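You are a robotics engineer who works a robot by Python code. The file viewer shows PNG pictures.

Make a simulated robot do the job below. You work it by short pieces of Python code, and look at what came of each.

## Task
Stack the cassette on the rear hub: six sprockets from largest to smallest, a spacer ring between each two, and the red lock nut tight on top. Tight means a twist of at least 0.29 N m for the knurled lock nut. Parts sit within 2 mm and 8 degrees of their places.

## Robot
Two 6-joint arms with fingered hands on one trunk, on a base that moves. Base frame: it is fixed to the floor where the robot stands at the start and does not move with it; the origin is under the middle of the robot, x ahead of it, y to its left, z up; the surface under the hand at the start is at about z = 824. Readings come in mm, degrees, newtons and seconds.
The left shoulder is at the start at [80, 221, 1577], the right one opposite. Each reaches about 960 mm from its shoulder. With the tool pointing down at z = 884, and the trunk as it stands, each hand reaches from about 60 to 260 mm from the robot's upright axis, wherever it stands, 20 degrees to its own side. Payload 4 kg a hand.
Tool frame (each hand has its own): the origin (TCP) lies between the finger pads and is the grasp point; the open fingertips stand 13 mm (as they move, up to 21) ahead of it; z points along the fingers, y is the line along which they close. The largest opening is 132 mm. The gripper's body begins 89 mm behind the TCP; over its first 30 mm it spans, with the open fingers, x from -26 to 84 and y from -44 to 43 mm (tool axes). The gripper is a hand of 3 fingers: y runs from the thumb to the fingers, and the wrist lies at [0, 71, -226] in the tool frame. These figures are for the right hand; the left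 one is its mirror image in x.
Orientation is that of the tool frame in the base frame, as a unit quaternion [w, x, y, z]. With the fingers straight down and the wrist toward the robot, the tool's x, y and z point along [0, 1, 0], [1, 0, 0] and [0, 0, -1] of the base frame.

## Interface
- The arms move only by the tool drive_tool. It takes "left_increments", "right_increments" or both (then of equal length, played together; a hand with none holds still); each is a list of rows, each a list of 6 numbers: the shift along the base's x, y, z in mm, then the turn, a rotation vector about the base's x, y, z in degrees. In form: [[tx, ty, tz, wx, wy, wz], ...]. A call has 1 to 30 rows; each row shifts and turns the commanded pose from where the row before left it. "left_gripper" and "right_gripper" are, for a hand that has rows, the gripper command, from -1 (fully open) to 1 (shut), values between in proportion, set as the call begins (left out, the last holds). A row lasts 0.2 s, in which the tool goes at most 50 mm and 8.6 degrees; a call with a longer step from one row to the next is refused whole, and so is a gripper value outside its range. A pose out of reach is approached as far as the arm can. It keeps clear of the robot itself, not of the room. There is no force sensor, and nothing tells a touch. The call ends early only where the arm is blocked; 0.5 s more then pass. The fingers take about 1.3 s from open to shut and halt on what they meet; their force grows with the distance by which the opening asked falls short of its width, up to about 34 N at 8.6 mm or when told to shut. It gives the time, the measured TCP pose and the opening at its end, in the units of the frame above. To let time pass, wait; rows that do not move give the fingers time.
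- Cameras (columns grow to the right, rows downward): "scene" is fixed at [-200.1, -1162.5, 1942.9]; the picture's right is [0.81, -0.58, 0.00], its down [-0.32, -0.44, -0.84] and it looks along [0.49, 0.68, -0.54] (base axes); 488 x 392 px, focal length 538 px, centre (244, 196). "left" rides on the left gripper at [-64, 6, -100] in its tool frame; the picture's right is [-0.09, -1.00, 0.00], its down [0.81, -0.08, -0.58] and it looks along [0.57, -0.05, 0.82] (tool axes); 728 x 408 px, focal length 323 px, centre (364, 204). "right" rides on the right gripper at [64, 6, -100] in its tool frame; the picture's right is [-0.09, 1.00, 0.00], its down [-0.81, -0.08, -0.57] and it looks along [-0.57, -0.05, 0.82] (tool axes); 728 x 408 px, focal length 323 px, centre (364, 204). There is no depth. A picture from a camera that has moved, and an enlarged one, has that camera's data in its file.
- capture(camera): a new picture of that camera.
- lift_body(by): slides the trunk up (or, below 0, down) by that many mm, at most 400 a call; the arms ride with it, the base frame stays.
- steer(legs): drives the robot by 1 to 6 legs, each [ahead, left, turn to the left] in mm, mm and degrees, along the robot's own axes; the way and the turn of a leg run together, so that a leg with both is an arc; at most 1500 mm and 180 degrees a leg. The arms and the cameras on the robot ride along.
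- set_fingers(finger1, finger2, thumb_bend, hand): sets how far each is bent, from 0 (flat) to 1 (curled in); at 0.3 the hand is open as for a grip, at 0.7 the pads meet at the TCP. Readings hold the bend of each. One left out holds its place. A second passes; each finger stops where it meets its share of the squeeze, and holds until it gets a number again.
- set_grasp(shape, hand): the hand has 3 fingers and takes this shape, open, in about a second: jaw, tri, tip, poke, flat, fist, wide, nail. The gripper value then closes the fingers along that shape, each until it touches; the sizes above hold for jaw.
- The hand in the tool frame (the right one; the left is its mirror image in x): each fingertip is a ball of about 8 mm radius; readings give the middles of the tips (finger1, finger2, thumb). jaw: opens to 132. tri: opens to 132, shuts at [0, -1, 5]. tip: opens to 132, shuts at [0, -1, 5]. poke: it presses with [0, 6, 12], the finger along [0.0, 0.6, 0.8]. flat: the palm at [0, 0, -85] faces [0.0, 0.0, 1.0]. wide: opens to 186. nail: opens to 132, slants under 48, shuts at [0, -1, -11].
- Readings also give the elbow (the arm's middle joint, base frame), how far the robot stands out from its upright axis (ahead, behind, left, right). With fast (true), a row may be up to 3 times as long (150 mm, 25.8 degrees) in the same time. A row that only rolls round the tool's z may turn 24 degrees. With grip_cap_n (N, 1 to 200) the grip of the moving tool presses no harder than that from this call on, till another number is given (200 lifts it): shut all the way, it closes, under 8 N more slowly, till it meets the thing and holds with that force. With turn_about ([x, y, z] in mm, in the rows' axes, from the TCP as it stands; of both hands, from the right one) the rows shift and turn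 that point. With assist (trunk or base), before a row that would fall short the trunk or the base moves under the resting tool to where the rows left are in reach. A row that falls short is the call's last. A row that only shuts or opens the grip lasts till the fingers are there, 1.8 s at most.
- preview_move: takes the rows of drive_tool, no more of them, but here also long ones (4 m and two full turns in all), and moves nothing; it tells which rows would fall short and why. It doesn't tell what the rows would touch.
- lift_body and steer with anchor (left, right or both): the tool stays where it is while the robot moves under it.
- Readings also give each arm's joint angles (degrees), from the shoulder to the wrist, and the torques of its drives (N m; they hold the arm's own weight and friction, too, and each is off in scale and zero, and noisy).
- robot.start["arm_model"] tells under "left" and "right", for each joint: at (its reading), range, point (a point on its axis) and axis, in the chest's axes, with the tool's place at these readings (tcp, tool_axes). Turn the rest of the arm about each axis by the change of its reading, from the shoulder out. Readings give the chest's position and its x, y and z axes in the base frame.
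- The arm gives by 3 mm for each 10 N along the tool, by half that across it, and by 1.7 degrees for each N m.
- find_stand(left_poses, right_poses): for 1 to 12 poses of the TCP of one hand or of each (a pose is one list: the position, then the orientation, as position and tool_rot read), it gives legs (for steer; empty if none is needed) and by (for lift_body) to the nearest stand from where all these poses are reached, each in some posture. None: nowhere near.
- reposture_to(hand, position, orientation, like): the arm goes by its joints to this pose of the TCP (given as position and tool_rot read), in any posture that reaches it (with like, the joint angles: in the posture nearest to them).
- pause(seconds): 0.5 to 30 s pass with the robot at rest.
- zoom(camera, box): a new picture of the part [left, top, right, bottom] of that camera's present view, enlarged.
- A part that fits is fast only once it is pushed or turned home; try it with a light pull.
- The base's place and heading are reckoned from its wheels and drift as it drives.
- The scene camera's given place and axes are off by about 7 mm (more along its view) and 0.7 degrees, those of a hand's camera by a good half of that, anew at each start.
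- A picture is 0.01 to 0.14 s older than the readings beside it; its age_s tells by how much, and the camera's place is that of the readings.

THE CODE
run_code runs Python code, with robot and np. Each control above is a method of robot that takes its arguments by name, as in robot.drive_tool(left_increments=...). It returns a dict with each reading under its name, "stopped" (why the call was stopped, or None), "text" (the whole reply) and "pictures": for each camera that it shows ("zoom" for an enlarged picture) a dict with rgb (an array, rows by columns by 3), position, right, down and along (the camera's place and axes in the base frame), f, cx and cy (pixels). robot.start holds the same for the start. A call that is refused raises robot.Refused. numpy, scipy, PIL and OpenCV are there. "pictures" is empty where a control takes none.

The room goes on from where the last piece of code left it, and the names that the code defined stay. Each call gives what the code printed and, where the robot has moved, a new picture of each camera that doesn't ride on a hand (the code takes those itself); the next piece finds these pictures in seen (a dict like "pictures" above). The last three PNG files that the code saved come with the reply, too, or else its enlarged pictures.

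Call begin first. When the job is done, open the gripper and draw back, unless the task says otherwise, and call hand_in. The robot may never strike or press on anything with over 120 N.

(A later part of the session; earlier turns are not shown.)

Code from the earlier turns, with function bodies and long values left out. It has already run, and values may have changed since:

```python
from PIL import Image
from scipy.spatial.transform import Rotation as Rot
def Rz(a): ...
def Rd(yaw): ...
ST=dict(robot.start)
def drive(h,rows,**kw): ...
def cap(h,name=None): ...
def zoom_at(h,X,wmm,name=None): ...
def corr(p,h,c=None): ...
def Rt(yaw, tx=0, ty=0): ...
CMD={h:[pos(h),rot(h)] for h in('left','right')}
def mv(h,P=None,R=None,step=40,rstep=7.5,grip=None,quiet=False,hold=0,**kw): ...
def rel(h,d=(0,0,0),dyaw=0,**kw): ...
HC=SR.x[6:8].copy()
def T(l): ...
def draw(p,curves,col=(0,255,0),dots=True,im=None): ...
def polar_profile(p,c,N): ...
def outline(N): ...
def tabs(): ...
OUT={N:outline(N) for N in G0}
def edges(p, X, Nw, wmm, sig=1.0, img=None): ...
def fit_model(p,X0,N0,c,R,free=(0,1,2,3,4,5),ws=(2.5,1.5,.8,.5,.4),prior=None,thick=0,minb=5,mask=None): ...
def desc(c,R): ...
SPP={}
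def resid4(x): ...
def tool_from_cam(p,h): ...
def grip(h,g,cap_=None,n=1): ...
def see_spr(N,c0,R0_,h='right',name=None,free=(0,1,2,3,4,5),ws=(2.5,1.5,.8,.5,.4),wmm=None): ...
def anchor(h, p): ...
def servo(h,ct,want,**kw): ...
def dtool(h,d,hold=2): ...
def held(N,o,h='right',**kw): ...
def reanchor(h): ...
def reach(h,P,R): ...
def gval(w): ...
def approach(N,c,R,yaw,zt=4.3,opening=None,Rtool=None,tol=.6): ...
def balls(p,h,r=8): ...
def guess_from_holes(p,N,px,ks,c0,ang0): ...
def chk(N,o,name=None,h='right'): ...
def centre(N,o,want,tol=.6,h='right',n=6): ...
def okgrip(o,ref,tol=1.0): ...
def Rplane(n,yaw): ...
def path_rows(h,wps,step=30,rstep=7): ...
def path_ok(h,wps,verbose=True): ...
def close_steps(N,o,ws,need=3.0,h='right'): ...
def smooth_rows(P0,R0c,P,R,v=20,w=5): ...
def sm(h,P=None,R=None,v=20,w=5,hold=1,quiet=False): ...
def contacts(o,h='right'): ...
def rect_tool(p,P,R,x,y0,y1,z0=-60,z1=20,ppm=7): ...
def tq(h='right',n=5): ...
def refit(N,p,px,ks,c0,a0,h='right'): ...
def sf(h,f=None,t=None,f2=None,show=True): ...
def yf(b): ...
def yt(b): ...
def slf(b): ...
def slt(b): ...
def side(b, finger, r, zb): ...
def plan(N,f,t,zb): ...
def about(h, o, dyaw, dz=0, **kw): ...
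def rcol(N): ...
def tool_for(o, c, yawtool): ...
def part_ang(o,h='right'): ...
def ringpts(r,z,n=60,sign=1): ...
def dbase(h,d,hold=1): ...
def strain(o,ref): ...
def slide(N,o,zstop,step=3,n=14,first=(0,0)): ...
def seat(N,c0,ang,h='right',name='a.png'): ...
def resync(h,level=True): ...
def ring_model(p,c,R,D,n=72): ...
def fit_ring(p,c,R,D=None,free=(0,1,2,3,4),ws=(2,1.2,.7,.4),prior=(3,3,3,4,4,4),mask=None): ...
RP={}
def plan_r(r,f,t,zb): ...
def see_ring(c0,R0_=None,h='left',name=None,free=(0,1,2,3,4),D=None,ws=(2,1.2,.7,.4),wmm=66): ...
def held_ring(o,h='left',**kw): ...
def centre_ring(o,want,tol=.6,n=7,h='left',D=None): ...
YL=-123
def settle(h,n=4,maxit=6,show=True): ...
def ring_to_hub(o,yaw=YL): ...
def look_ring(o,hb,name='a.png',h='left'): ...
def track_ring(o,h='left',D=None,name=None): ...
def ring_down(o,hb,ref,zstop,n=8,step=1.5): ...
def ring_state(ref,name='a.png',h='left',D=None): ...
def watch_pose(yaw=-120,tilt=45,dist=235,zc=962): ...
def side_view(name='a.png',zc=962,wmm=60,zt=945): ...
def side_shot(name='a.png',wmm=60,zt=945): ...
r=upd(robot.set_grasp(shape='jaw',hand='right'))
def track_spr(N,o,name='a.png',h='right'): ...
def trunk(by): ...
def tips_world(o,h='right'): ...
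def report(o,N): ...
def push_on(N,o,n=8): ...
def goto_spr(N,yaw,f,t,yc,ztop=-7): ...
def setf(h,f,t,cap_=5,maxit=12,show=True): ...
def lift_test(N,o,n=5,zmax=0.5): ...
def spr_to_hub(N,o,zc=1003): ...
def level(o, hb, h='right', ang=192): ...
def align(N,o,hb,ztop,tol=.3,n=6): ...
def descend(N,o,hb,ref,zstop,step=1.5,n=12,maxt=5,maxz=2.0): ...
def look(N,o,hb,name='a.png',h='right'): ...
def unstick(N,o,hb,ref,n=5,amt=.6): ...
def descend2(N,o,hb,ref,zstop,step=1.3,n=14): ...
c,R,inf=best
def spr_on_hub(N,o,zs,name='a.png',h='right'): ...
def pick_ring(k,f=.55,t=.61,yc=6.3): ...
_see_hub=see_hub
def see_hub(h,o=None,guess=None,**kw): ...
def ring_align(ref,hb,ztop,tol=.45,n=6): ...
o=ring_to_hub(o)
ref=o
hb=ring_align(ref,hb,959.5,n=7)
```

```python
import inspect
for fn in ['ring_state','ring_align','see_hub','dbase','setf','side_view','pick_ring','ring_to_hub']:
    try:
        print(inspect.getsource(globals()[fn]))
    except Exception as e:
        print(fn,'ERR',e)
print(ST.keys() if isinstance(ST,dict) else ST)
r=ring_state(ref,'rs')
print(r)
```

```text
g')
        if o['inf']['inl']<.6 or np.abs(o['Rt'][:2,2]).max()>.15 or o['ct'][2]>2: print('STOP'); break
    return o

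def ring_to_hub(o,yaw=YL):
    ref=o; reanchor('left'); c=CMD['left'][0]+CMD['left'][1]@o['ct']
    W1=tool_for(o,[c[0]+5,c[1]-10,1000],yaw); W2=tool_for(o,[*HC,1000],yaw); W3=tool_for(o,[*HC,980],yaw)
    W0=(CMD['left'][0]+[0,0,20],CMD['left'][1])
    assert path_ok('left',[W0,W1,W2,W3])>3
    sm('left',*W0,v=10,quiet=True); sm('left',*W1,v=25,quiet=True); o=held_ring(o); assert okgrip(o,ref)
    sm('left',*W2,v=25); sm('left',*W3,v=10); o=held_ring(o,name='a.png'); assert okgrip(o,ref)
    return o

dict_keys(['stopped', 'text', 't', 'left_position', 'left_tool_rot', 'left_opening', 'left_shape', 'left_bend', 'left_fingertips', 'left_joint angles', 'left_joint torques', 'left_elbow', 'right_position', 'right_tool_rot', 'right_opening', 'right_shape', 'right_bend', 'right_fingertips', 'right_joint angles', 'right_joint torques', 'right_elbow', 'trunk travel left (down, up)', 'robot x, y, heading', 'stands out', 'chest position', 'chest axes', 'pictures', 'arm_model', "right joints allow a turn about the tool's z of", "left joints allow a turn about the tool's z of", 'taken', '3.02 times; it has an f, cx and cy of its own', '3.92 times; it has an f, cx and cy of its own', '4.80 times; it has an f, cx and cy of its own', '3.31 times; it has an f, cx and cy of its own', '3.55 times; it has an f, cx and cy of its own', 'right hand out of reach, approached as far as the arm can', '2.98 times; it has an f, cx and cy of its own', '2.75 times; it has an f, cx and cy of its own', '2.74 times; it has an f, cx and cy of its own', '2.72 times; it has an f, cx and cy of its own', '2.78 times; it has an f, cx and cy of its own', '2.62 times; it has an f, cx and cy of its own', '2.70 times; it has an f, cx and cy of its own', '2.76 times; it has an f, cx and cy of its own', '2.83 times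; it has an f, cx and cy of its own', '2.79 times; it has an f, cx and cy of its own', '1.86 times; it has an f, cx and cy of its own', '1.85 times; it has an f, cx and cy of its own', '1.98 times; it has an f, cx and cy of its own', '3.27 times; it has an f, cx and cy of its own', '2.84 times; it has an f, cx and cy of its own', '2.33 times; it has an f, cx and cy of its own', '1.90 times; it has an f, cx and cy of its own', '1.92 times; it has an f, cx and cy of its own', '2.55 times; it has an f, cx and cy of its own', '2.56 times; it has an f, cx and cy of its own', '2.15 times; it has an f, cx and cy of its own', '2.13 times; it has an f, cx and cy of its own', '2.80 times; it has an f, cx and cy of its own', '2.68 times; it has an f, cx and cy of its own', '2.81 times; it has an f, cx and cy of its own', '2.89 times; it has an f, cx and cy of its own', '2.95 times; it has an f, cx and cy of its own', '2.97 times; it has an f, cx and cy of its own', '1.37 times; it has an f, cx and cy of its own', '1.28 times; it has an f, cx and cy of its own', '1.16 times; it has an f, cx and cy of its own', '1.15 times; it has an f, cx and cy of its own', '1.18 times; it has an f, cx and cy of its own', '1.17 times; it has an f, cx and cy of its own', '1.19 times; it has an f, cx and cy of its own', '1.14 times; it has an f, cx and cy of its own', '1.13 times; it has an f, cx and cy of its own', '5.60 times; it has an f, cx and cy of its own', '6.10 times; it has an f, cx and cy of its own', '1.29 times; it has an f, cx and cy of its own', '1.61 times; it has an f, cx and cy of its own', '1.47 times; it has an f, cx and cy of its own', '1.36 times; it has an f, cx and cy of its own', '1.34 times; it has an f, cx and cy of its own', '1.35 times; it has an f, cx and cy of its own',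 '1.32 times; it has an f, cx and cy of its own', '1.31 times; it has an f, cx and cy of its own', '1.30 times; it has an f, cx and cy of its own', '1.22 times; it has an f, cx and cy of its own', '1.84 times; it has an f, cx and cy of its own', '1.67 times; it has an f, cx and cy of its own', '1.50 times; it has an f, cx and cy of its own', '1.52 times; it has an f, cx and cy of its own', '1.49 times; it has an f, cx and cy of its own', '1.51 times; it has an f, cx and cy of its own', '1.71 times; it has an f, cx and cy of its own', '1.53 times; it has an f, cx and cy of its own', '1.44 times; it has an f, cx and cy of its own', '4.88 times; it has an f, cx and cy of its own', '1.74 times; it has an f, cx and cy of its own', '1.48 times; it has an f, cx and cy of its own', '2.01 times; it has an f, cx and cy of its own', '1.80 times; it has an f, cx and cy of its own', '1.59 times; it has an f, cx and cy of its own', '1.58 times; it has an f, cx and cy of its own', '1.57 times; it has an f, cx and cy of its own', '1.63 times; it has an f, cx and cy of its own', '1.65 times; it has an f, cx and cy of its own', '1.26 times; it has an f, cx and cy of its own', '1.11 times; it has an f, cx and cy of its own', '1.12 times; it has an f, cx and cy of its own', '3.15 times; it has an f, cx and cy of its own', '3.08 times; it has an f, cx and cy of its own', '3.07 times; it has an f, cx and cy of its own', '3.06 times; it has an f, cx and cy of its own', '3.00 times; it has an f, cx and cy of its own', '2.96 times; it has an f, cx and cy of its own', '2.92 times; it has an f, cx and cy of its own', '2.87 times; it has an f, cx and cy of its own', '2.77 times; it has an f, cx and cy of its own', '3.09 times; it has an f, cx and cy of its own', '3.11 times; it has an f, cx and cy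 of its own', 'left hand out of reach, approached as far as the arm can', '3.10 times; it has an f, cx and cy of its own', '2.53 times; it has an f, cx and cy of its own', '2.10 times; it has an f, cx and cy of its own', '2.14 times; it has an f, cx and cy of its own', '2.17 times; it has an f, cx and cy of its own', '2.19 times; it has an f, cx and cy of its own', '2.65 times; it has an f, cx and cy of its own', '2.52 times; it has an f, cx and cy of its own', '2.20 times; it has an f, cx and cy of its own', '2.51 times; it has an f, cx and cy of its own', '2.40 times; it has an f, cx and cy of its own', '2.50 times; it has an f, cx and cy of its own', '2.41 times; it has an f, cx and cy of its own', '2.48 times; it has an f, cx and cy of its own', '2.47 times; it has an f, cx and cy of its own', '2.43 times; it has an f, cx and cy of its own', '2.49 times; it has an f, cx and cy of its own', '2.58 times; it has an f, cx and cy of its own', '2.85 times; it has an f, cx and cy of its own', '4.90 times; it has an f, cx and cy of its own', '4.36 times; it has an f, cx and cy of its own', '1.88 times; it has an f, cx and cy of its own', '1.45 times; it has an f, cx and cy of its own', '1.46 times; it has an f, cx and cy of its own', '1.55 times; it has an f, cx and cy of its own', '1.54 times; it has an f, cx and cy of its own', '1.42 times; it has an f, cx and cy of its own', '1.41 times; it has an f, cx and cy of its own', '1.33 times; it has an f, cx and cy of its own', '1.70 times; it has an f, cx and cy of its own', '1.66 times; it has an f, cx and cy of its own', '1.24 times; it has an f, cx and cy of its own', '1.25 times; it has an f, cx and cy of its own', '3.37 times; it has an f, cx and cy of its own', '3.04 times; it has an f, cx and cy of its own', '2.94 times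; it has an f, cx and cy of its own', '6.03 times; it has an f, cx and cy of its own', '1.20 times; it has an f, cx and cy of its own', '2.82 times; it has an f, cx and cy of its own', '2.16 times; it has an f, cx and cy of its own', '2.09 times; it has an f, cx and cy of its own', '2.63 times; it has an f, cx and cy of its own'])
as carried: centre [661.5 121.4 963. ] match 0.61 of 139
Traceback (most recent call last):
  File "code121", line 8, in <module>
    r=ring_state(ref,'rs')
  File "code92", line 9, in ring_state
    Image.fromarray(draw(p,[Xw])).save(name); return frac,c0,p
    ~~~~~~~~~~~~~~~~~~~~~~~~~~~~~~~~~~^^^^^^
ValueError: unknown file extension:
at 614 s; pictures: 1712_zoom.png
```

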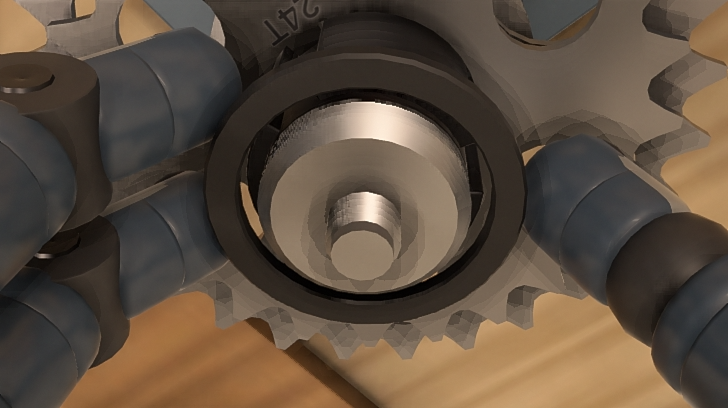

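```python
for i in range(2):
    dbase('left',[0,0,-2.5],hold=2); fr,c0,p=ring_state(ref,'a.png')
    print(ST['left_position'])
    if fr<.45: break
hb=see_hub('left',ref,name='b.png',rbore=17.8,wmm=56)
```

```text
as carried: centre [662.4 121.1 959.7] match 0.27 of 140
[665.7, 126.8, 954.9]
hub fixed-z [664.09 119.64   0.  ] free-z [662.03 120.96   3.01] {'n': 107, 'inl': 0.97, 'med': 0.052} | part->hub [-0.38 -0.17] (fixed-z [ 1.68 -1.48]) part top z 956.7 ang 360.0 tilt [ 0.2 -0.3]
at 615 s; pictures: scene, a.png, b.png
```

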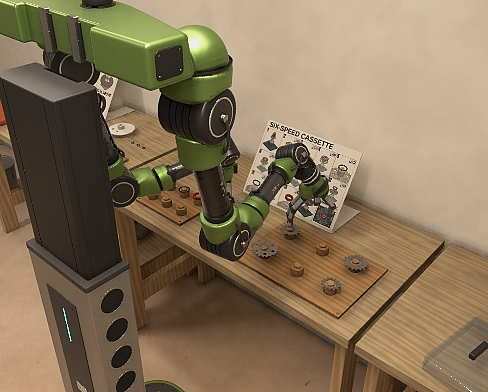

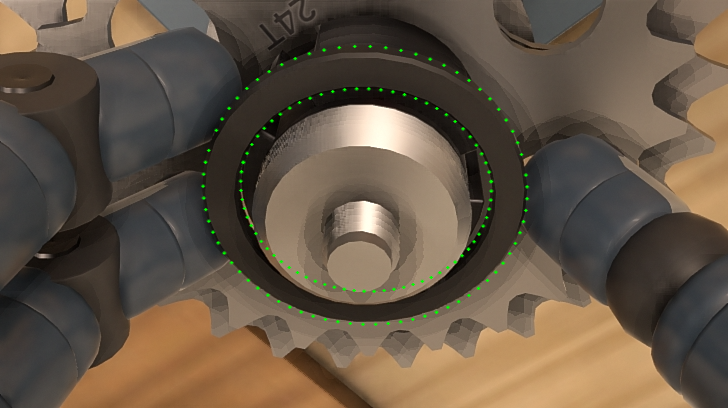

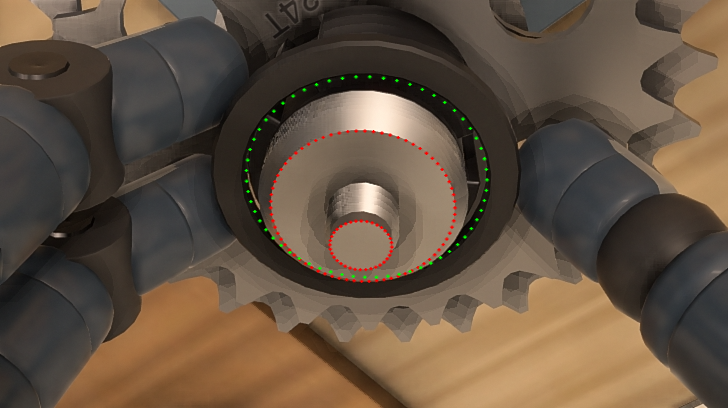

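```python
o2=held_ring(ref,name='a.png')
print(o2['ct'],o2['Rt'][:,2],ref['ct'],ref['Rt'][:,2])
```

```text
ring c [662.08 121.24 959.61] tilt [ 0.7 -0. ] {'n': 125, 'inl': 0.81, 'med': 0.07} | in tool [-0.99  6.75 -4.52] n [ 0.01 -0.02 -1.  ] open 43.3
[-0.99  6.75 -4.52] [ 0.01 -0.02 -1.  ] [-0.65  6.67 -4.62] [ 0.   -0.01 -1.  ]
at 615 s; pictures: a.png
```

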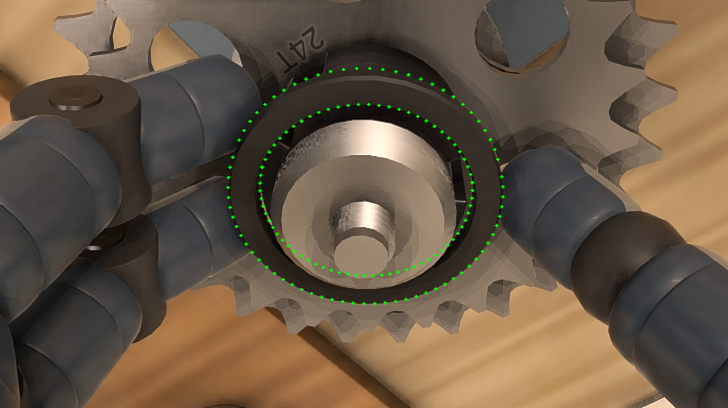

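```python
dbase('left',[-.2,0,-2.5],hold=2); o3=held_ring(o2,name='a.png'); print(ST['left_position'])
hb=see_hub('left',o3,name='b.png',rbore=17.8,wmm=56)
```

```text
ring c [661.79 121.2  957.  ] tilt [ 3. -1.] {'n': 119, 'inl': 0.65, 'med': 0.152} | in tool [-0.58  6.97 -4.33] n [ 0.05 -0.03 -1.  ] open 43.3
[666.0, 127.0, 953.3]
hub fixed-z [664.27 119.81   0.  ] free-z [662.12 121.23   3.02] {'n': 105, 'inl': 0.93, 'med': 0.058} | part->hub [0.33 0.03] (fixed-z [ 2.48 -1.39]) part top z 954.0 ang 360.0 tilt [ 3. -1.]
at 615 s; pictures: scene, a.png, b.png
```

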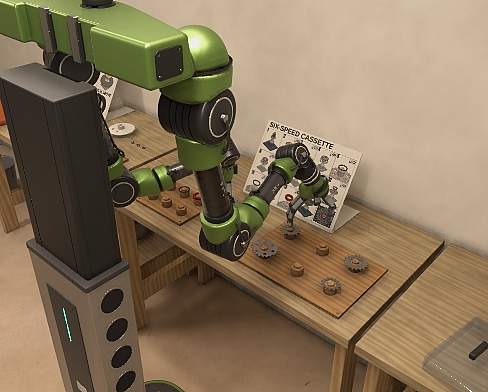

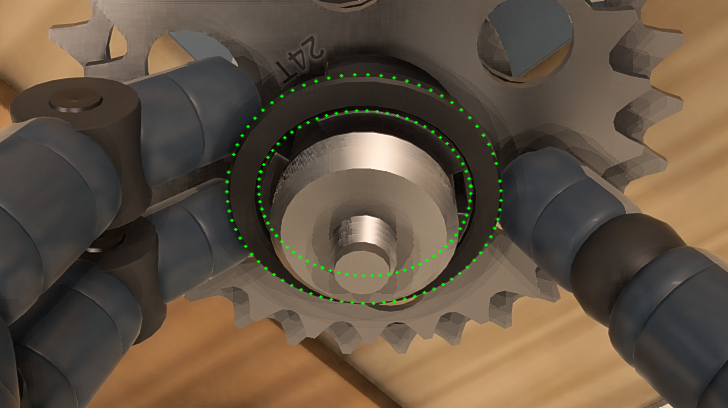

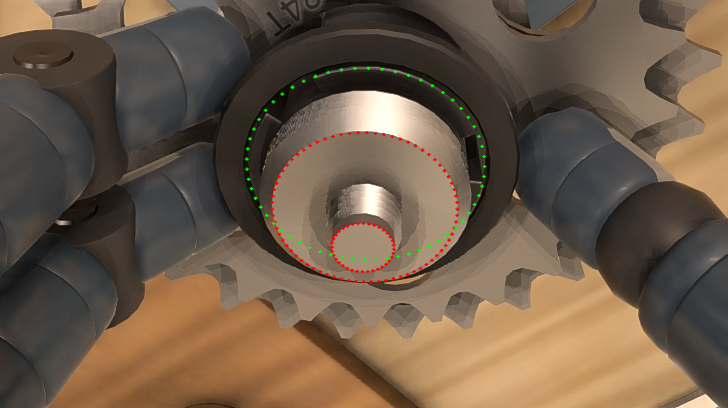

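```python
dbase('left',[0,0,-1.0],hold=2)
setf('left',.53,.59); zoom_at('left',[*HC,950],70,'a.png')
setf('left',.49,.55); zoom_at('left',[*HC,945],70,'b.png')
```

```text
fingers [0.53, 0.53, 0.59] [[-11.3, 36.3, 5.7], [12.5, 36.2, 4.6], [0.1, -27.8, 3.1]] 48.6 t 618.6
fingers [0.49, 0.49, 0.55] [[-12.2, 43.9, 5.0], [12.3, 42.9, 5.2], [0.0, -33.8, 3.7]] 62.0 t 621.3
at 621 s; pictures: scene, a.png, b.png
```

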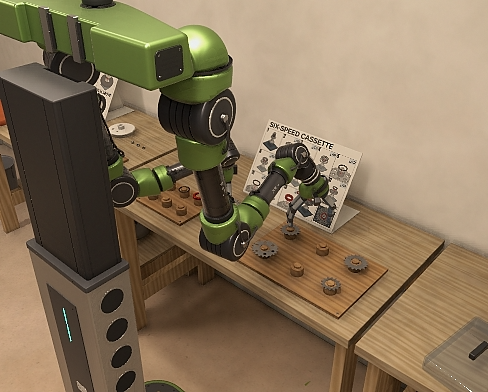

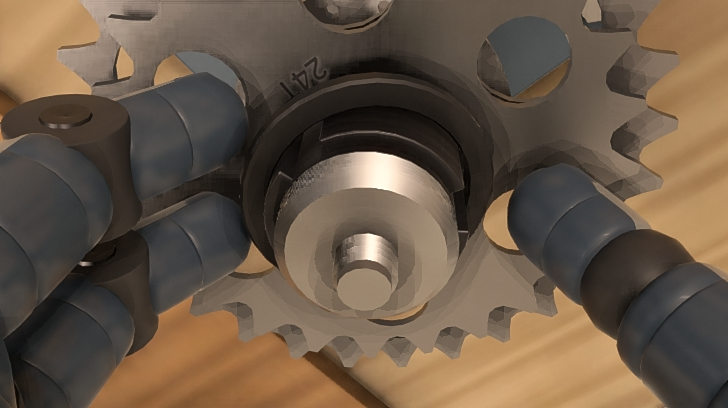

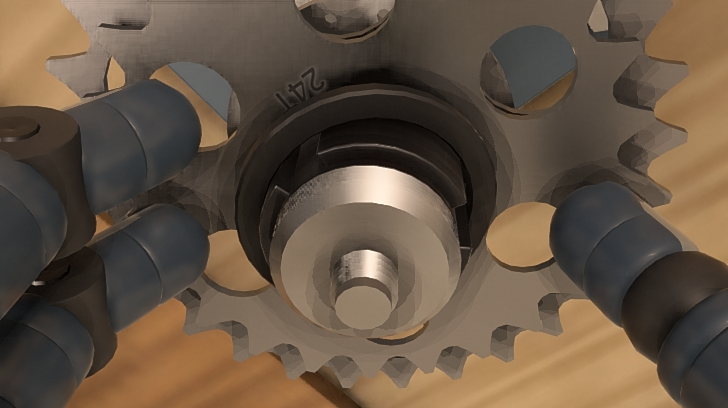

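```python
rel('left',[0,0,55]); 
side_view('a.png')
```

```text
left t 622.3 cmd [ 664.35  127.1  1005.98] yaw -123.0 err [ 2.45 -1.4   1.62] [ 0.13 -0.21  0.23] open 62.0 q [ -21.    6.    0.  104.  -37.  -91. -121.]
worst margin 24.5 [ -21.    6.    0.  104.  -36.  -91. -121.]
left t 626.5 cmd [563.24 184.9  936.64] yaw -120.0 err [0.46 0.5  0.26] [0.14 0.44 0.26] open 62.0 q [  11.  -29.    0.  113.    4.  -27. -128.]
at 627 s; pictures: scene, a.png
```

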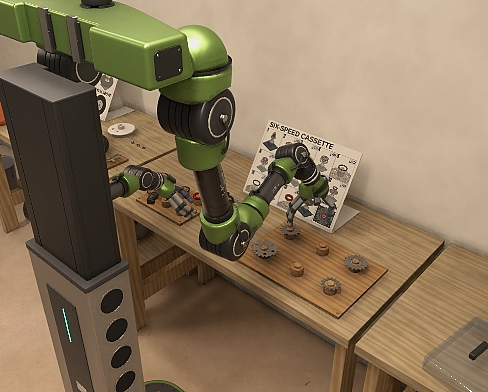

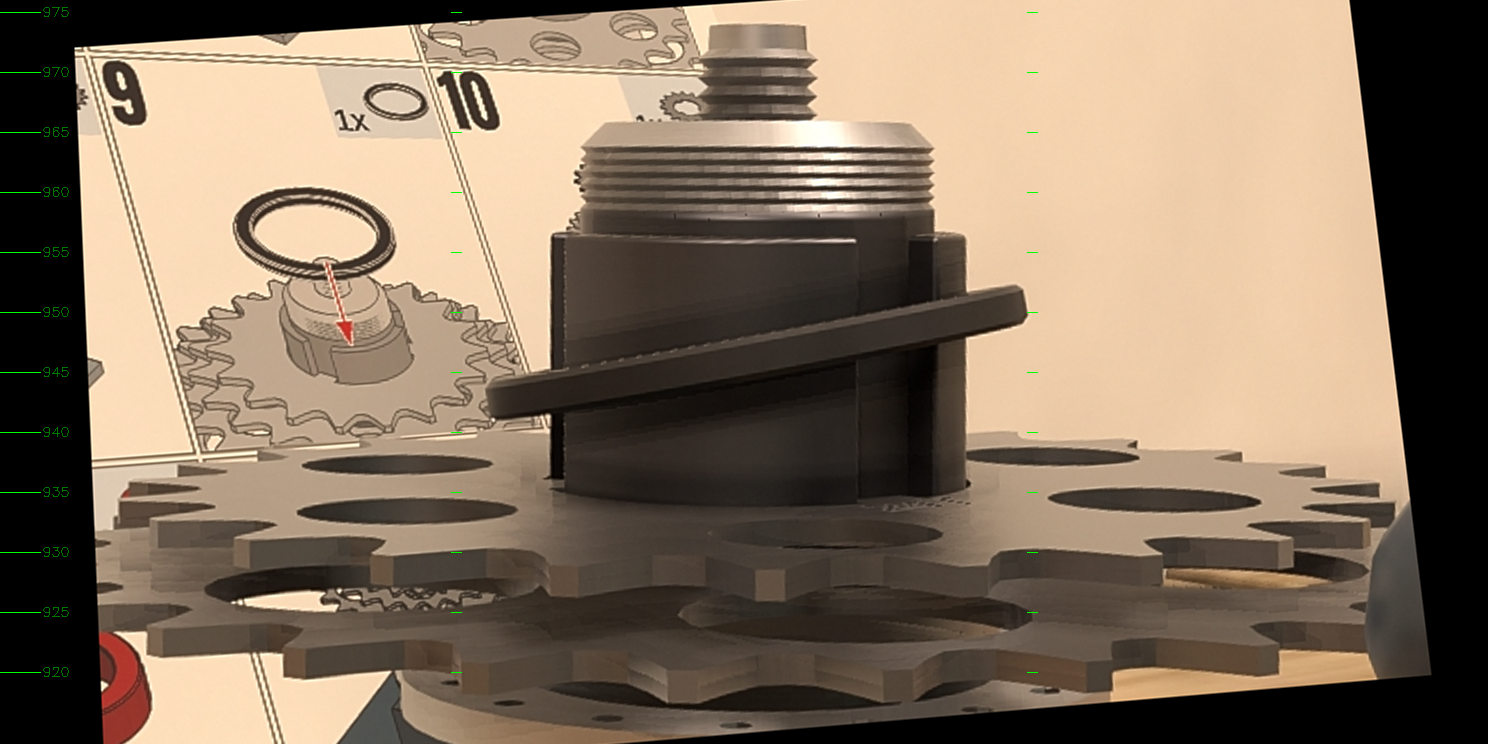

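```python
p=cap('left'); print(p['position'],p['right'],p['along'])
```

```text
[459.1 236.2 962.2] [ 0.44  0.9  -0.07] [ 0.88 -0.44 -0.18]
at 627 s; pictures: none, as the robot has not moved
```

```python
setf('left',.55,.55,cap_=200); drive('left',[[0.]*6],grip_cap_n=5)
tips=np.array(ST['left_fingertips']); yf_=tips[:2,1].mean(); print(yf_)
tamp=dict(ct=np.array([0,yf_-23.6,12.3]),Rt=Rd(YL).T.copy())
YT=-130
tamp['Rt']=Rd(YT).T.copy()
W1=(np.array([573,180,1010.]),Rt(-120,0,20)); W2=tool_for(tamp,[*HC,1000],YT); W3=tool_for(tamp,[*(HC+[1.2,0]),968],YT)
print(path_ok('left',[W1,W2,W3,tool_for(tamp,[*HC,938],YT)]))
mv('left',*W1,quiet=True); mv('left',*W2,quiet=True); mv('left',*W3,hold=2)
hb=see_hub('left',tamp,name='a.png',rbore=17.8,wmm=56)
```

```text
fingers [0.55, 0.55, 0.55] [[-12.1, 33.5, 6.4], [12.1, 33.4, 6.5], [0.0, -33.8, 3.7]] 52.9 t 629.1
33.45
worst margin 27.6 [ -19.    6.    0.  105.  -33.  -87. -128.]
27.584414380343446
left t 632.9 cmd [668.26 128.77 980.3 ] yaw -130.0 err [-2.06 -2.77  4.1 ] [0.15 0.07 0.38] open 52.9 q [ -20.    5.    0.  102.  -34.  -84. -125.]
hub fixed-z [661.94 121.54   0.  ] free-z [661.55 121.89   0.85] {'n': 95, 'inl': 0.99, 'med': 0.047} | part->hub [1.96 1.58] (fixed-z [2.35 1.22]) part top z 969.2 ang 0.4 tilt [ 0.  -0.3]
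at 633 s; pictures: scene, a.png
```

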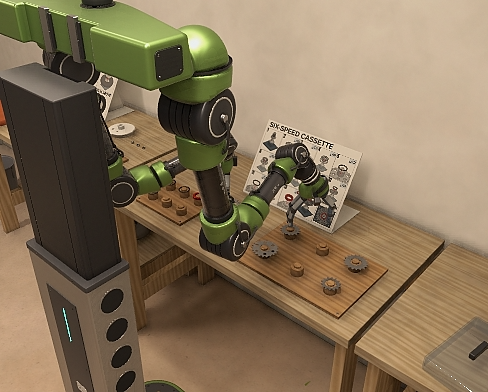

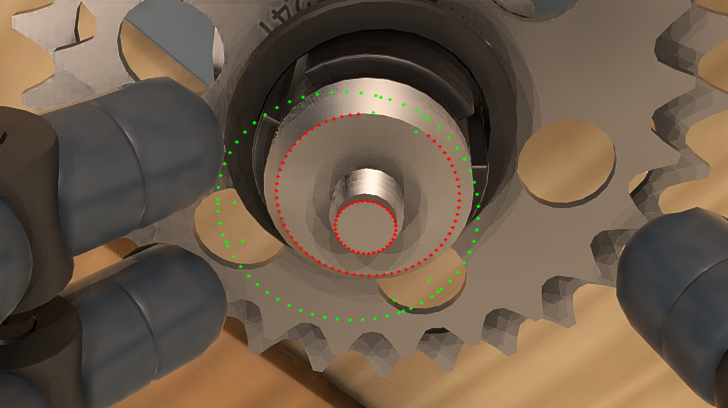

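```python
tamp['ct']=np.array([0,yf_-23.6,13.4])
hb=see_hub('left',tamp,rbore=17.8,wmm=56)
hb=ring_align(tamp,hb,962,tol=.6,n=4)
hb=ring_align(tamp,hb,953,tol=.5,n=4)
Rg0=Rot.from_rotvec(np.radians(11)*np.array([np.sin(np.radians(221)),-np.cos(np.radians(221)),0])).as_matrix()
print(Rg0[:,2])
og=see_ring(np.r_[hb['c2'][:2],945.5+hb['c2'][2]],Rg0,name='b.png')
```

```text
hub fixed-z [661.94 121.54   0.  ] free-z [661.56 121.89   0.83] {'n': 96, 'inl': 0.99, 'med': 0.048} | part->hub [1.98 1.56] (fixed-z [2.36 1.22]) part top z 968.2 ang 0.4 tilt [ 0.  -0.3]
hub fixed-z [662.76 119.93   0.  ] free-z [662.   120.67   1.61] {'n': 106, 'inl': 0.98, 'med': 0.042} | part->hub [-0.88 -0.11] (fixed-z [-0.12 -0.86]) part top z 961.1 ang 0.4 tilt [ 0.1 -0.3]
hub fixed-z [662.77 119.91   0.  ] free-z [662.   120.64   1.61] {'n': 105, 'inl': 0.99, 'med': 0.042} | part->hub [-0.95 -0.08] (fixed-z [-0.18 -0.81]) part top z 961.1 ang 0.4 tilt [ 0.  -0.3]
hub fixed-z [662.75 119.93   0.  ] free-z [662.   120.66   1.62] {'n': 106, 'inl': 0.98, 'med': 0.041} | part->hub [-0.56  0.15] (fixed-z [ 0.2  -0.59]) part top z 961.4 ang 0.4 tilt [ 0.  -0.3]
hub fixed-z [663.19 121.05   0.  ] free-z [662.75 121.45   0.88] {'n': 108, 'inl': 0.97, 'med': 0.046} | part->hub [ 0.14 -0.36] (fixed-z [ 0.58 -0.76]) part top z 953.8 ang 0.4 tilt [-0.  -0.3]
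[0.14 0.13 0.98]
ring c [662.21 122.36 947.9 ] tilt [7.5 8.5] {'n': 99, 'inl': 0.79, 'med': 0.098} | in tool [-0.64  9.72 20.15] n [ 0.   -0.2  -0.98] open 52.9
at 636 s; pictures: scene, a.png, b.png
```

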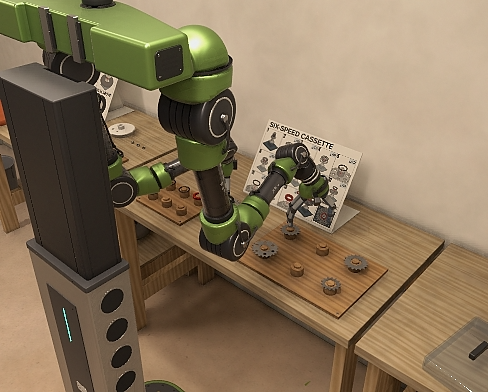

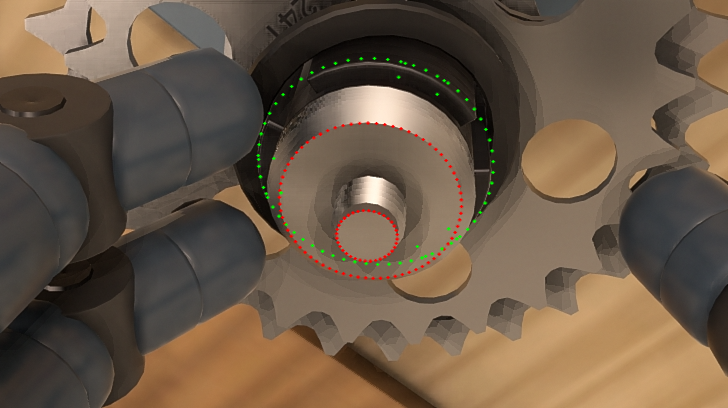

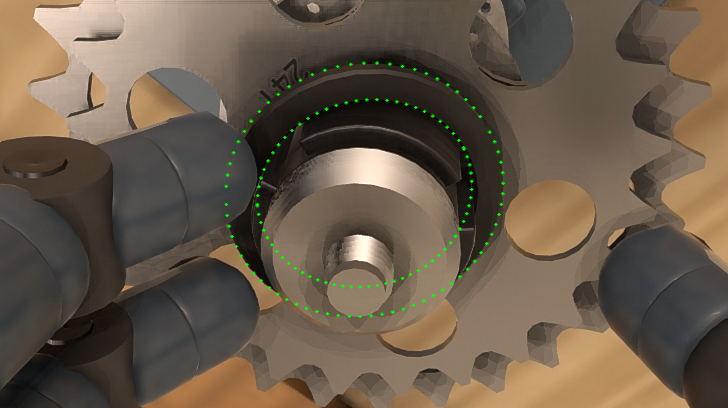

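```python
for i in range(3):
    dbase('left',[0,0,-2.5],hold=2)
    og=see_ring(og['c'],og['R'],name='b.png'); print(ST['left_position'],ST['left_fingertips'])
    if og['inf']['inl']<.6 or np.abs(og['R'][:2,2]).max()<.05: break
```

```text
ring c [659.96 122.7  948.21] tilt [8.  8.4] {'n': 90, 'inl': 0.73, 'med': 0.09} | in tool [-1.62  9.99 16.81] n [ 0.01 -0.2  -0.98] open 52.9
[669.7, 128.5, 966.9] [[-12.1, 33.5, 6.4], [12.1, 33.4, 6.5], [0.0, -33.8, 3.7]]
ring c [662.2 122.4 948.2] tilt [7.6 8.6] {'n': 95, 'inl': 0.78, 'med': 0.096} | in tool [-1.06  9.77 15.15] n [ 0.   -0.2  -0.98] open 52.9
[667.6, 128.1, 964.6] [[-12.1, 33.5, 6.4], [12.1, 33.4, 6.5], [0.0, -33.8, 3.7]]
ring c [660.68 122.08 943.4 ] tilt [ 0.  10.4] {'n': 98, 'inl': 0.7, 'med': 0.119} | in tool [-1.31  9.56 17.42] n [-0.12 -0.14 -0.98] open 52.9
[668.7, 128.6, 960.9] [[-12.1, 33.5, 6.4], [12.1, 33.4, 6.5], [0.0, -33.8, 3.7]]
at 638 s; pictures: scene, b.png
```

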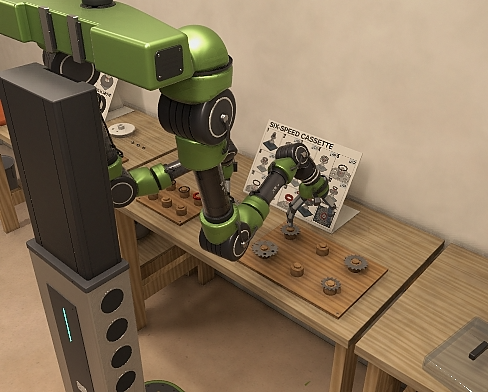

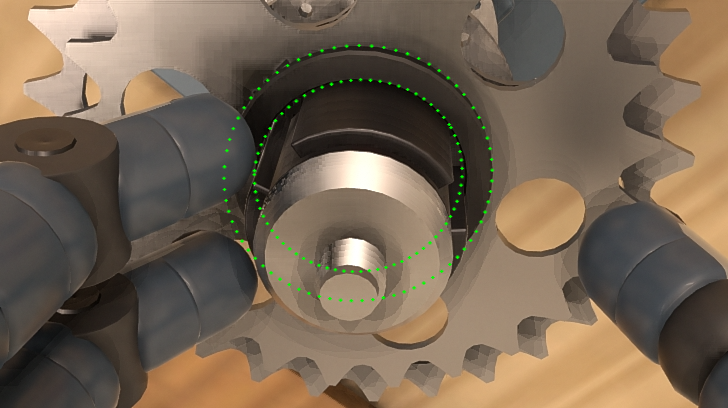

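```python
for i in range(3):
    dbase('left',[0,0,-2.3],hold=2)
    og=see_ring(og['c']-[0,0,1],og['R'],name='b.png'); print(ST['left_position'],ST['left_fingertips'])
    if og['inf']['inl']<.6 or np.abs(og['R'][:2,2]).max()<.05: break
hb=see_hub('left',tamp,rbore=17.8,wmm=56)
```

```text
ring c [661.62 121.77 942.02] tilt [-2.7  7.6] {'n': 95, 'inl': 0.74, 'med': 0.122} | in tool [-0.33 10.2  16.65] n [-0.12 -0.07 -0.99] open 52.9
[668.9, 130.1, 958.4] [[-12.1, 33.5, 6.4], [12.1, 33.4, 6.5], [0.0, -33.8, 3.7]]
ring c [662.12 121.87 941.04] tilt [-1.5  7.8] {'n': 89, 'inl': 0.74, 'med': 0.115} | in tool [-1.2  10.85 13.38] n [-0.11 -0.09 -0.99] open 52.9
[667.9, 128.6, 955.8] [[-12.1, 33.5, 6.4], [12.1, 33.4, 6.5], [0.0, -33.8, 3.7]]
ring c [661.18 121.58 940.65] tilt [-0.6  2.5] {'n': 88, 'inl': 0.81, 'med': 0.079} | in tool [-0.78 10.5  12.53] n [-0.04 -0.03 -1.  ] open 52.9
[669.0, 127.8, 952.8] [[-12.6, 33.2, 4.6], [12.1, 33.4, 6.5], [0.0, -33.8, 3.7]]
hub fixed-z [663.27 119.54   0.  ] free-z [661.66 121.18   2.8 ] {'n': 103, 'inl': 0.98, 'med': 0.054} | part->hub [-0.54 -0.4 ] (fixed-z [ 1.07 -2.04]) part top z 937.0 ang 0.3 tilt [-0.1 -0.3]
at 640 s; pictures: scene, b.png
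```

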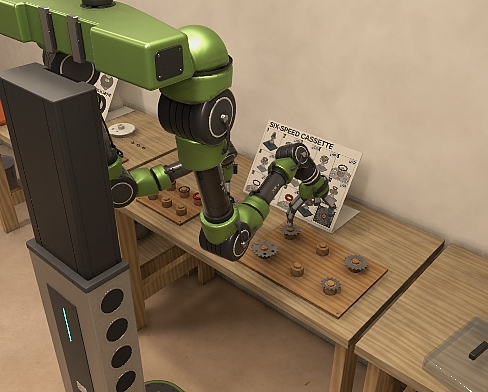

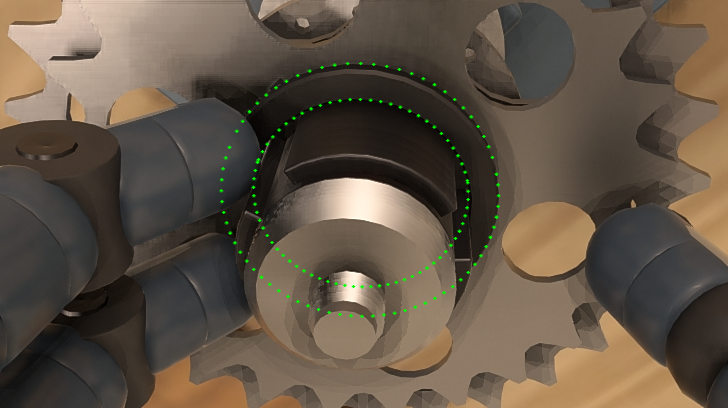

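```python
dbase('left',[0.5,0.5,5],hold=1); og=see_ring(og['c'],og['R'],name='b.png'); print(ST['left_fingertips'])
reanchor('left'); rel('left',[0,0,50]); side_view('a.png');
```

```text
ring c [661.55 121.31 939.39] tilt [-2.3  3.7] {'n': 91, 'inl': 0.77, 'med': 0.1} | in tool [-1.16 10.98 16.69] n [-0.08 -0.03 -1.  ] open 52.9
[[-12.4, 32.6, 6.0], [12.1, 33.4, 6.5], [0.0, -33.8, 3.7]]
left t 641.8 cmd [ 669.21  128.6  1006.57] yaw -130.0 err [ 0.39 -0.5   0.33] [ 0.22 -0.08  0.38] open 51.8 q [ -20.    6.    0.  105.  -34.  -87. -127.]
worst margin 28.3 [ -19.    6.    0.  104.  -33.  -87. -128.]
left t 644.7 cmd [563.24 184.9  936.64] yaw -120.0 err [ 1.76 -1.2   2.26] [-0.01  0.47  0.32] open 51.8 q [  11.  -29.    0.  114.    4.  -28. -128.]
at 645 s; pictures: scene, b.png, a.png
```

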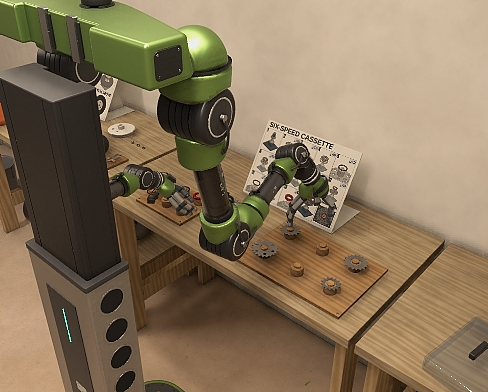

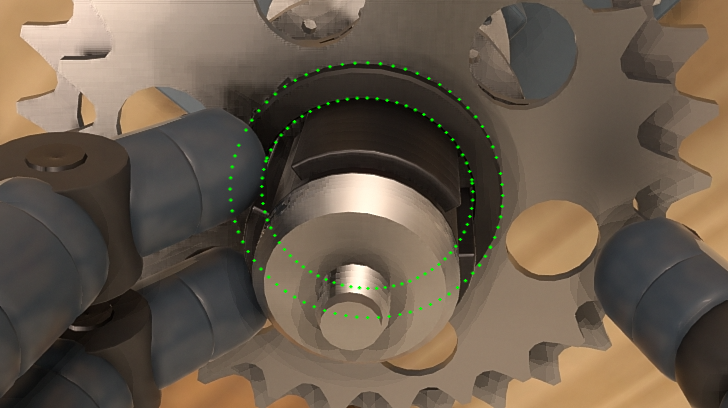

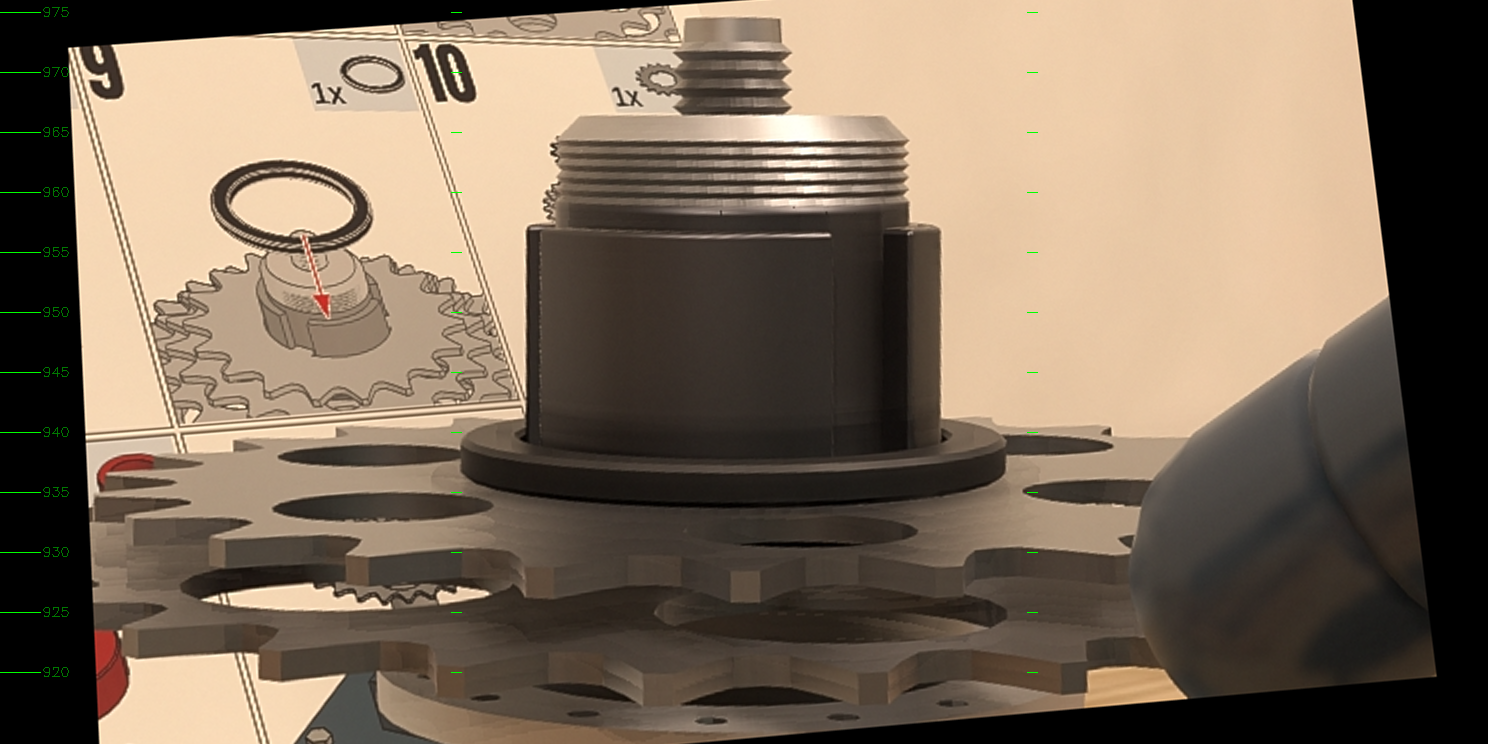

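```python
mv('left',[573,180,1010],Rt(-120,0,20),quiet=True); mv('left',[575,370,960],Rd(YL))
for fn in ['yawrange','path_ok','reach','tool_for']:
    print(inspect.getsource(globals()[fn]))
reanchor('right')
c=SPP[21]; print(SPP)
for y0 in (175,180,185,190,195,200):
    Rg=Rd(y0); P1=c[:3]-Rg@[0,9.6,32]; o_=dict(ct=np.array([0,9.6,-7]),Rt=np.eye(3))
    yp=y0-69; Rp=Rd(yp)
    m1=path_ok('right',[(np.r_[P1[:2],950],Rg),(c[:3]-Rg@[0,9.6,-7],Rg)])
    m2=path_ok('right',[(np.r_[P1[:2],950],Rg),(np.r_[HC,1003]-Rp@[0,9.6,-7],Rp),(np.r_[HC,950]-Rp@[0,9.6,-7],Rp)])
    print(y0,yp,round(m1,1),round(m2,1))
```

```text
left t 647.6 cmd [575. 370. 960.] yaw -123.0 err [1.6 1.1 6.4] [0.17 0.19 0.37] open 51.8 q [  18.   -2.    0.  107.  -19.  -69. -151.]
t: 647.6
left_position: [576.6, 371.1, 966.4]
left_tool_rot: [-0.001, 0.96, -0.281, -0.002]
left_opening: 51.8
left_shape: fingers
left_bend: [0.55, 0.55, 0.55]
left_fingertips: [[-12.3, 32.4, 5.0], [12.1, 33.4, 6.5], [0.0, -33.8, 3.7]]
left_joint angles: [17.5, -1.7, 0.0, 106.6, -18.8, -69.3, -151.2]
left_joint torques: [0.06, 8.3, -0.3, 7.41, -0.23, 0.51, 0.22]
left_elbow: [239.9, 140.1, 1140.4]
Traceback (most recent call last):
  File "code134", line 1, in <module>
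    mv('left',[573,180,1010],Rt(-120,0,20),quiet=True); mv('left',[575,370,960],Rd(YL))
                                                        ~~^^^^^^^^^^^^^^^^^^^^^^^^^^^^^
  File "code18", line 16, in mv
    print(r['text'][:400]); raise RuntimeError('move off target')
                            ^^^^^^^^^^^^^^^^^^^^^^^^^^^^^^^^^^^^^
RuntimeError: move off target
at 648 s; pictures: scene
```

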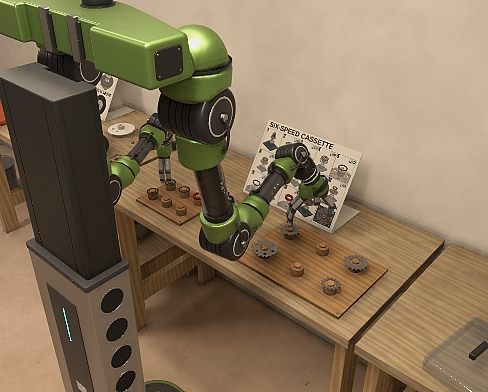

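```python
reanchor('left')
reanchor('right')
c=SPP[21]; print(SPP)
for y0 in (175,180,185,190,195,200):
    Rg=Rd(y0); P1=c[:3]-Rg@[0,9.6,32]
    yp=y0-69; Rp=Rd(yp)
    m1=path_ok('right',[(np.r_[P1[:2],950],Rg),(c[:3]-Rg@[0,9.6,-7],Rg)])
    m2=path_ok('right',[(np.r_[P1[:2],950],Rg),(np.r_[HC,1003]-Rp@[0,9.6,-7],Rp),(np.r_[HC,950]-Rp@[0,9.6,-7],Rp)])
    print(y0,yp,round(m1,1),round(m2,1))
```

```text
{28: array([ 708.65, -205.75,  862.  ,  206.93]), 24: array([ 849.22, -179.75,  862.  ,  221.8 ]), 21: array([681.44, -75.7 , 862.  , 261.  ]), 18: array([ 869.9 , -299.84,  862.  ,  245.8 ]), 16: array([818.05, -44.79, 862.  , 299.05]), 14: array([ 735.01, -328.19,  862.  ,  321.99])}
worst margin 34.4 [ -11.    7.    0.  101.  -30.  -81. -133.]
worst margin -2.9 [ -43.   35.    0.   60.  -34. -118.  -61.]
175 106 34.4 -2.9
worst margin 30.2 [ -24.    1.    0.  101.  -24.  -69. -142.]
worst margin -0.7 [ -44.   34.    0.   61.  -36. -116.  -65.]
180 111 30.2 -0.7
worst margin 24.6 [ -24.    0.    0.  101.  -21.  -67. -147.]
worst margin 1.6 [ -44.   33.    0.   63.  -37. -113.  -70.]
185 116 24.6 1.6
worst margin 18.8 [ -23.    0.    0.  102.  -17.  -66. -153.]
worst margin 4.0 [ -44.   32.    0.   64.  -38. -111.  -74.]
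190 121 18.8 4.0
worst margin 12.8 [ -22.   -0.    0.  102.  -14.  -64. -159.]
worst margin 6.5 [ -44.   31.    0.   66.  -39. -108.  -79.]
195 126 12.8 6.5
worst margin 6.7 [ -21.   -1.    0.  102.  -10.  -63. -165.]
worst margin 6.7 [ -21.   -1.    0.  102.  -10.  -63. -165.]
200 131 6.7 6.7
at 648 s; pictures: none, as the robot has not moved
```

```python
setf('right',.35,.45,cap_=200)
print(plan(21,.41,.51,-5),plan(21,.41,.52,-5),plan(21,.35,.45,-5))
o=goto_spr(21,195,.35,.45,9.6)
o=held(21,o,name='a.png'); contacts(o)
```

```text
fingers [0.35, 0.35, 0.45] [[12.8, 64.8, 5.0], [-11.8, 66.4, 5.0], [-0.2, -50.1, 3.7]] 101.4 t 650.4
(np.float64(9.398060633635023), np.float64(0.9386841784104618)) (np.float64(10.133485363811314), np.float64(-0.5321652819421203)) (np.float64(9.07418144576383), np.float64(17.79324773080939))
worst margin 12.4 [ -22.   -0.    0.  103.  -13.  -66. -160.]
settled [0.35, 0.35, 0.45] [[12.8, 64.8, 5.0], [-11.8, 66.4, 5.0], [-0.2, -50.1, 3.7]] 101.4 655.3
21 c [682.15 -75.75 862.19] ang 261.1 tilt [ 0.1 -0.2] {'n': 213, 'inl': 0.88, 'med': 0.046} | in tool [-0.15  9.48 33.27] n [ 0. -0. -1.]
21 c [681.21 -76.2  862.28] ang 261.1 tilt [ 0.2 -0.2] {'n': 214, 'inl': 0.88, 'med': 0.047} | in tool [ 1.64 10.42 15.16] n [ 0. -0. -1.]
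21 c [681.24 -76.32 863.09] ang 261.0 tilt [ 0.1 -0.2] {'n': 203, 'inl': 0.87, 'med': 0.055} | in tool [-0.35 10.81 -8.57] n [-0. -0. -1.]
21 c [681.81 -76.58 862.79] ang 261.0 tilt [ 0.1 -0.2] {'n': 206, 'inl': 0.86, 'med': 0.055} | in tool [-1.23  9.14 -8.25] n [-0. -0. -1.]
21 c [682.26 -75.94 862.67] ang 261.0 tilt [ 0.1 -0.1] {'n': 207, 'inl': 0.87, 'med': 0.05} | in tool [-0.25  9.23 -5.8 ] n [-0. -0. -1.]
21 c [682.21 -75.64 861.69] ang 261.0 tilt [ 0.1 -0.2] {'n': 208, 'inl': 0.88, 'med': 0.06} | in tool [ 0.1   8.93 -6.69] n [-0. -0. -1.]
21 c [682.16 -75.65 861.67] ang 261.0 tilt [ 0.1 -0.1] {'n': 206, 'inl': 0.86, 'med': 0.055} | in tool [-0.06  9.27 -6.66] n [-0. -0. -1.]
21 c [682.17 -75.64 861.67] ang 261.0 tilt [ 0.1 -0.1] {'n': 206, 'inl': 0.85, 'med': 0.048} | in tool [-0.06  9.26 -6.66] n [-0. -0. -1.]
   tip r 57.0 ang -53.1 height -11.8
   tip r 58.3 ang -77.8 height -11.8
   tip r 59.4 ang 114.0 height -10.2
at 660 s; pictures: scene, a.png
```

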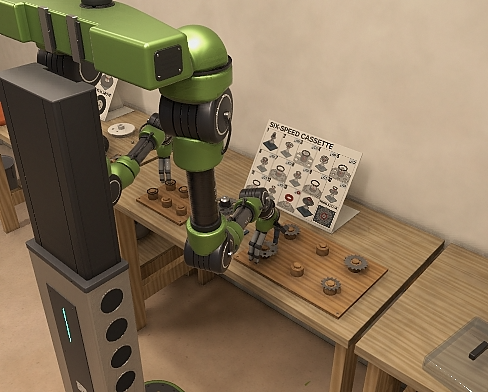

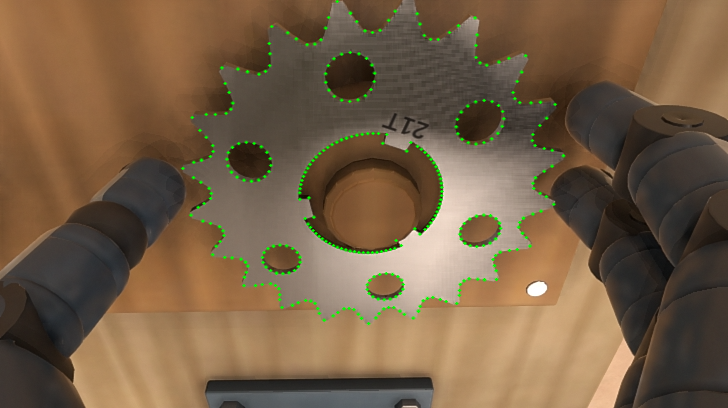

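```python
setf('right',.41,.51); o=chk(21,o,'b.png')
if np.abs(o['Rt'][:2,2]).max()<.05:
    o=lift_test(21,o,n=5,zmax=-1)
```

```text
fingers [0.41, 0.41, 0.51] [[11.2, 56.3, 5.1], [-12.2, 57.2, 4.5], [-0.2, -40.6, 3.4]] 83.4 t 664.6
21 c [681.01 -75.94 861.72] ang 261.1 tilt [ 0.1 -0.1] {'n': 204, 'inl': 0.85, 'med': 0.062} | in tool [-0.07 10.44 -6.71] n [-0. -0. -1.]
      open 83.4 [[11.2, 56.3, 5.1], [-12.2, 57.2, 4.5], [-0.2, -40.6, 3.4]] t 664.6
21 c [681.44 -77.06 862.85] ang 261.2 tilt [-0. -0.] {'n': 203, 'inl': 0.84, 'med': 0.06} | in tool [-0.31 10.58 -5.7 ] n [-0. -0. -1.]
      open 83.4 [[11.2, 56.3, 5.1], [-12.2, 57.2, 4.5], [-0.2, -40.6, 3.4]] t 665.2
21 c [681.41 -77.52 863.93] ang 261.3 tilt [ 0.4 -0.7] {'n': 206, 'inl': 0.86, 'med': 0.07} | in tool [-0.55 10.95 -5.24] n [ 0.01 -0.01 -1.  ]
      open 82.4 [[11.2, 56.3, 5.1], [-11.7, 56.1, 5.1], [0.5, -39.8, 3.7]] t 666.1
21 c [681.31 -76.2  865.68] ang 261.8 tilt [ 1.8 -0.7] {'n': 203, 'inl': 0.86, 'med': 0.056} | in tool [-1.04 10.98 -4.2 ] n [ 0.01 -0.03 -1.  ]
      open 82.4 [[11.2, 56.3, 5.1], [-11.7, 56.1, 5.1], [0.5, -39.8, 3.7]] t 666.8
21 c [679.89 -75.94 865.73] ang 261.9 tilt [ 2.2 -0.5] {'n': 203, 'inl': 0.85, 'med': 0.062} | in tool [-1.06 11.02 -4.04] n [ 0.01 -0.04 -1.  ]
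      open 82.5 [[11.2, 56.3, 5.1], [-11.7, 56.1, 5.1], [0.5, -39.8, 3.7]] t 667.4
21 c [679.87 -76.19 867.41] ang 261.9 tilt [ 1.5 -0.7] {'n': 205, 'inl': 0.86, 'med': 0.06} | in tool [-1.05 10.9  -4.46] n [ 0.01 -0.03 -1.  ]
      open 82.5 [[11.2, 56.3, 5.1], [-11.7, 56.1, 5.1], [0.0, -40.7, 4.6]] t 668.0
   tip r 46.8 ang -51.6 height -10.5
   tip r 46.2 ang -80.1 height -10.8
   tip r 51.8 ang 111.8 height -7.8
at 668 s; pictures: scene, b.png, a.png
```

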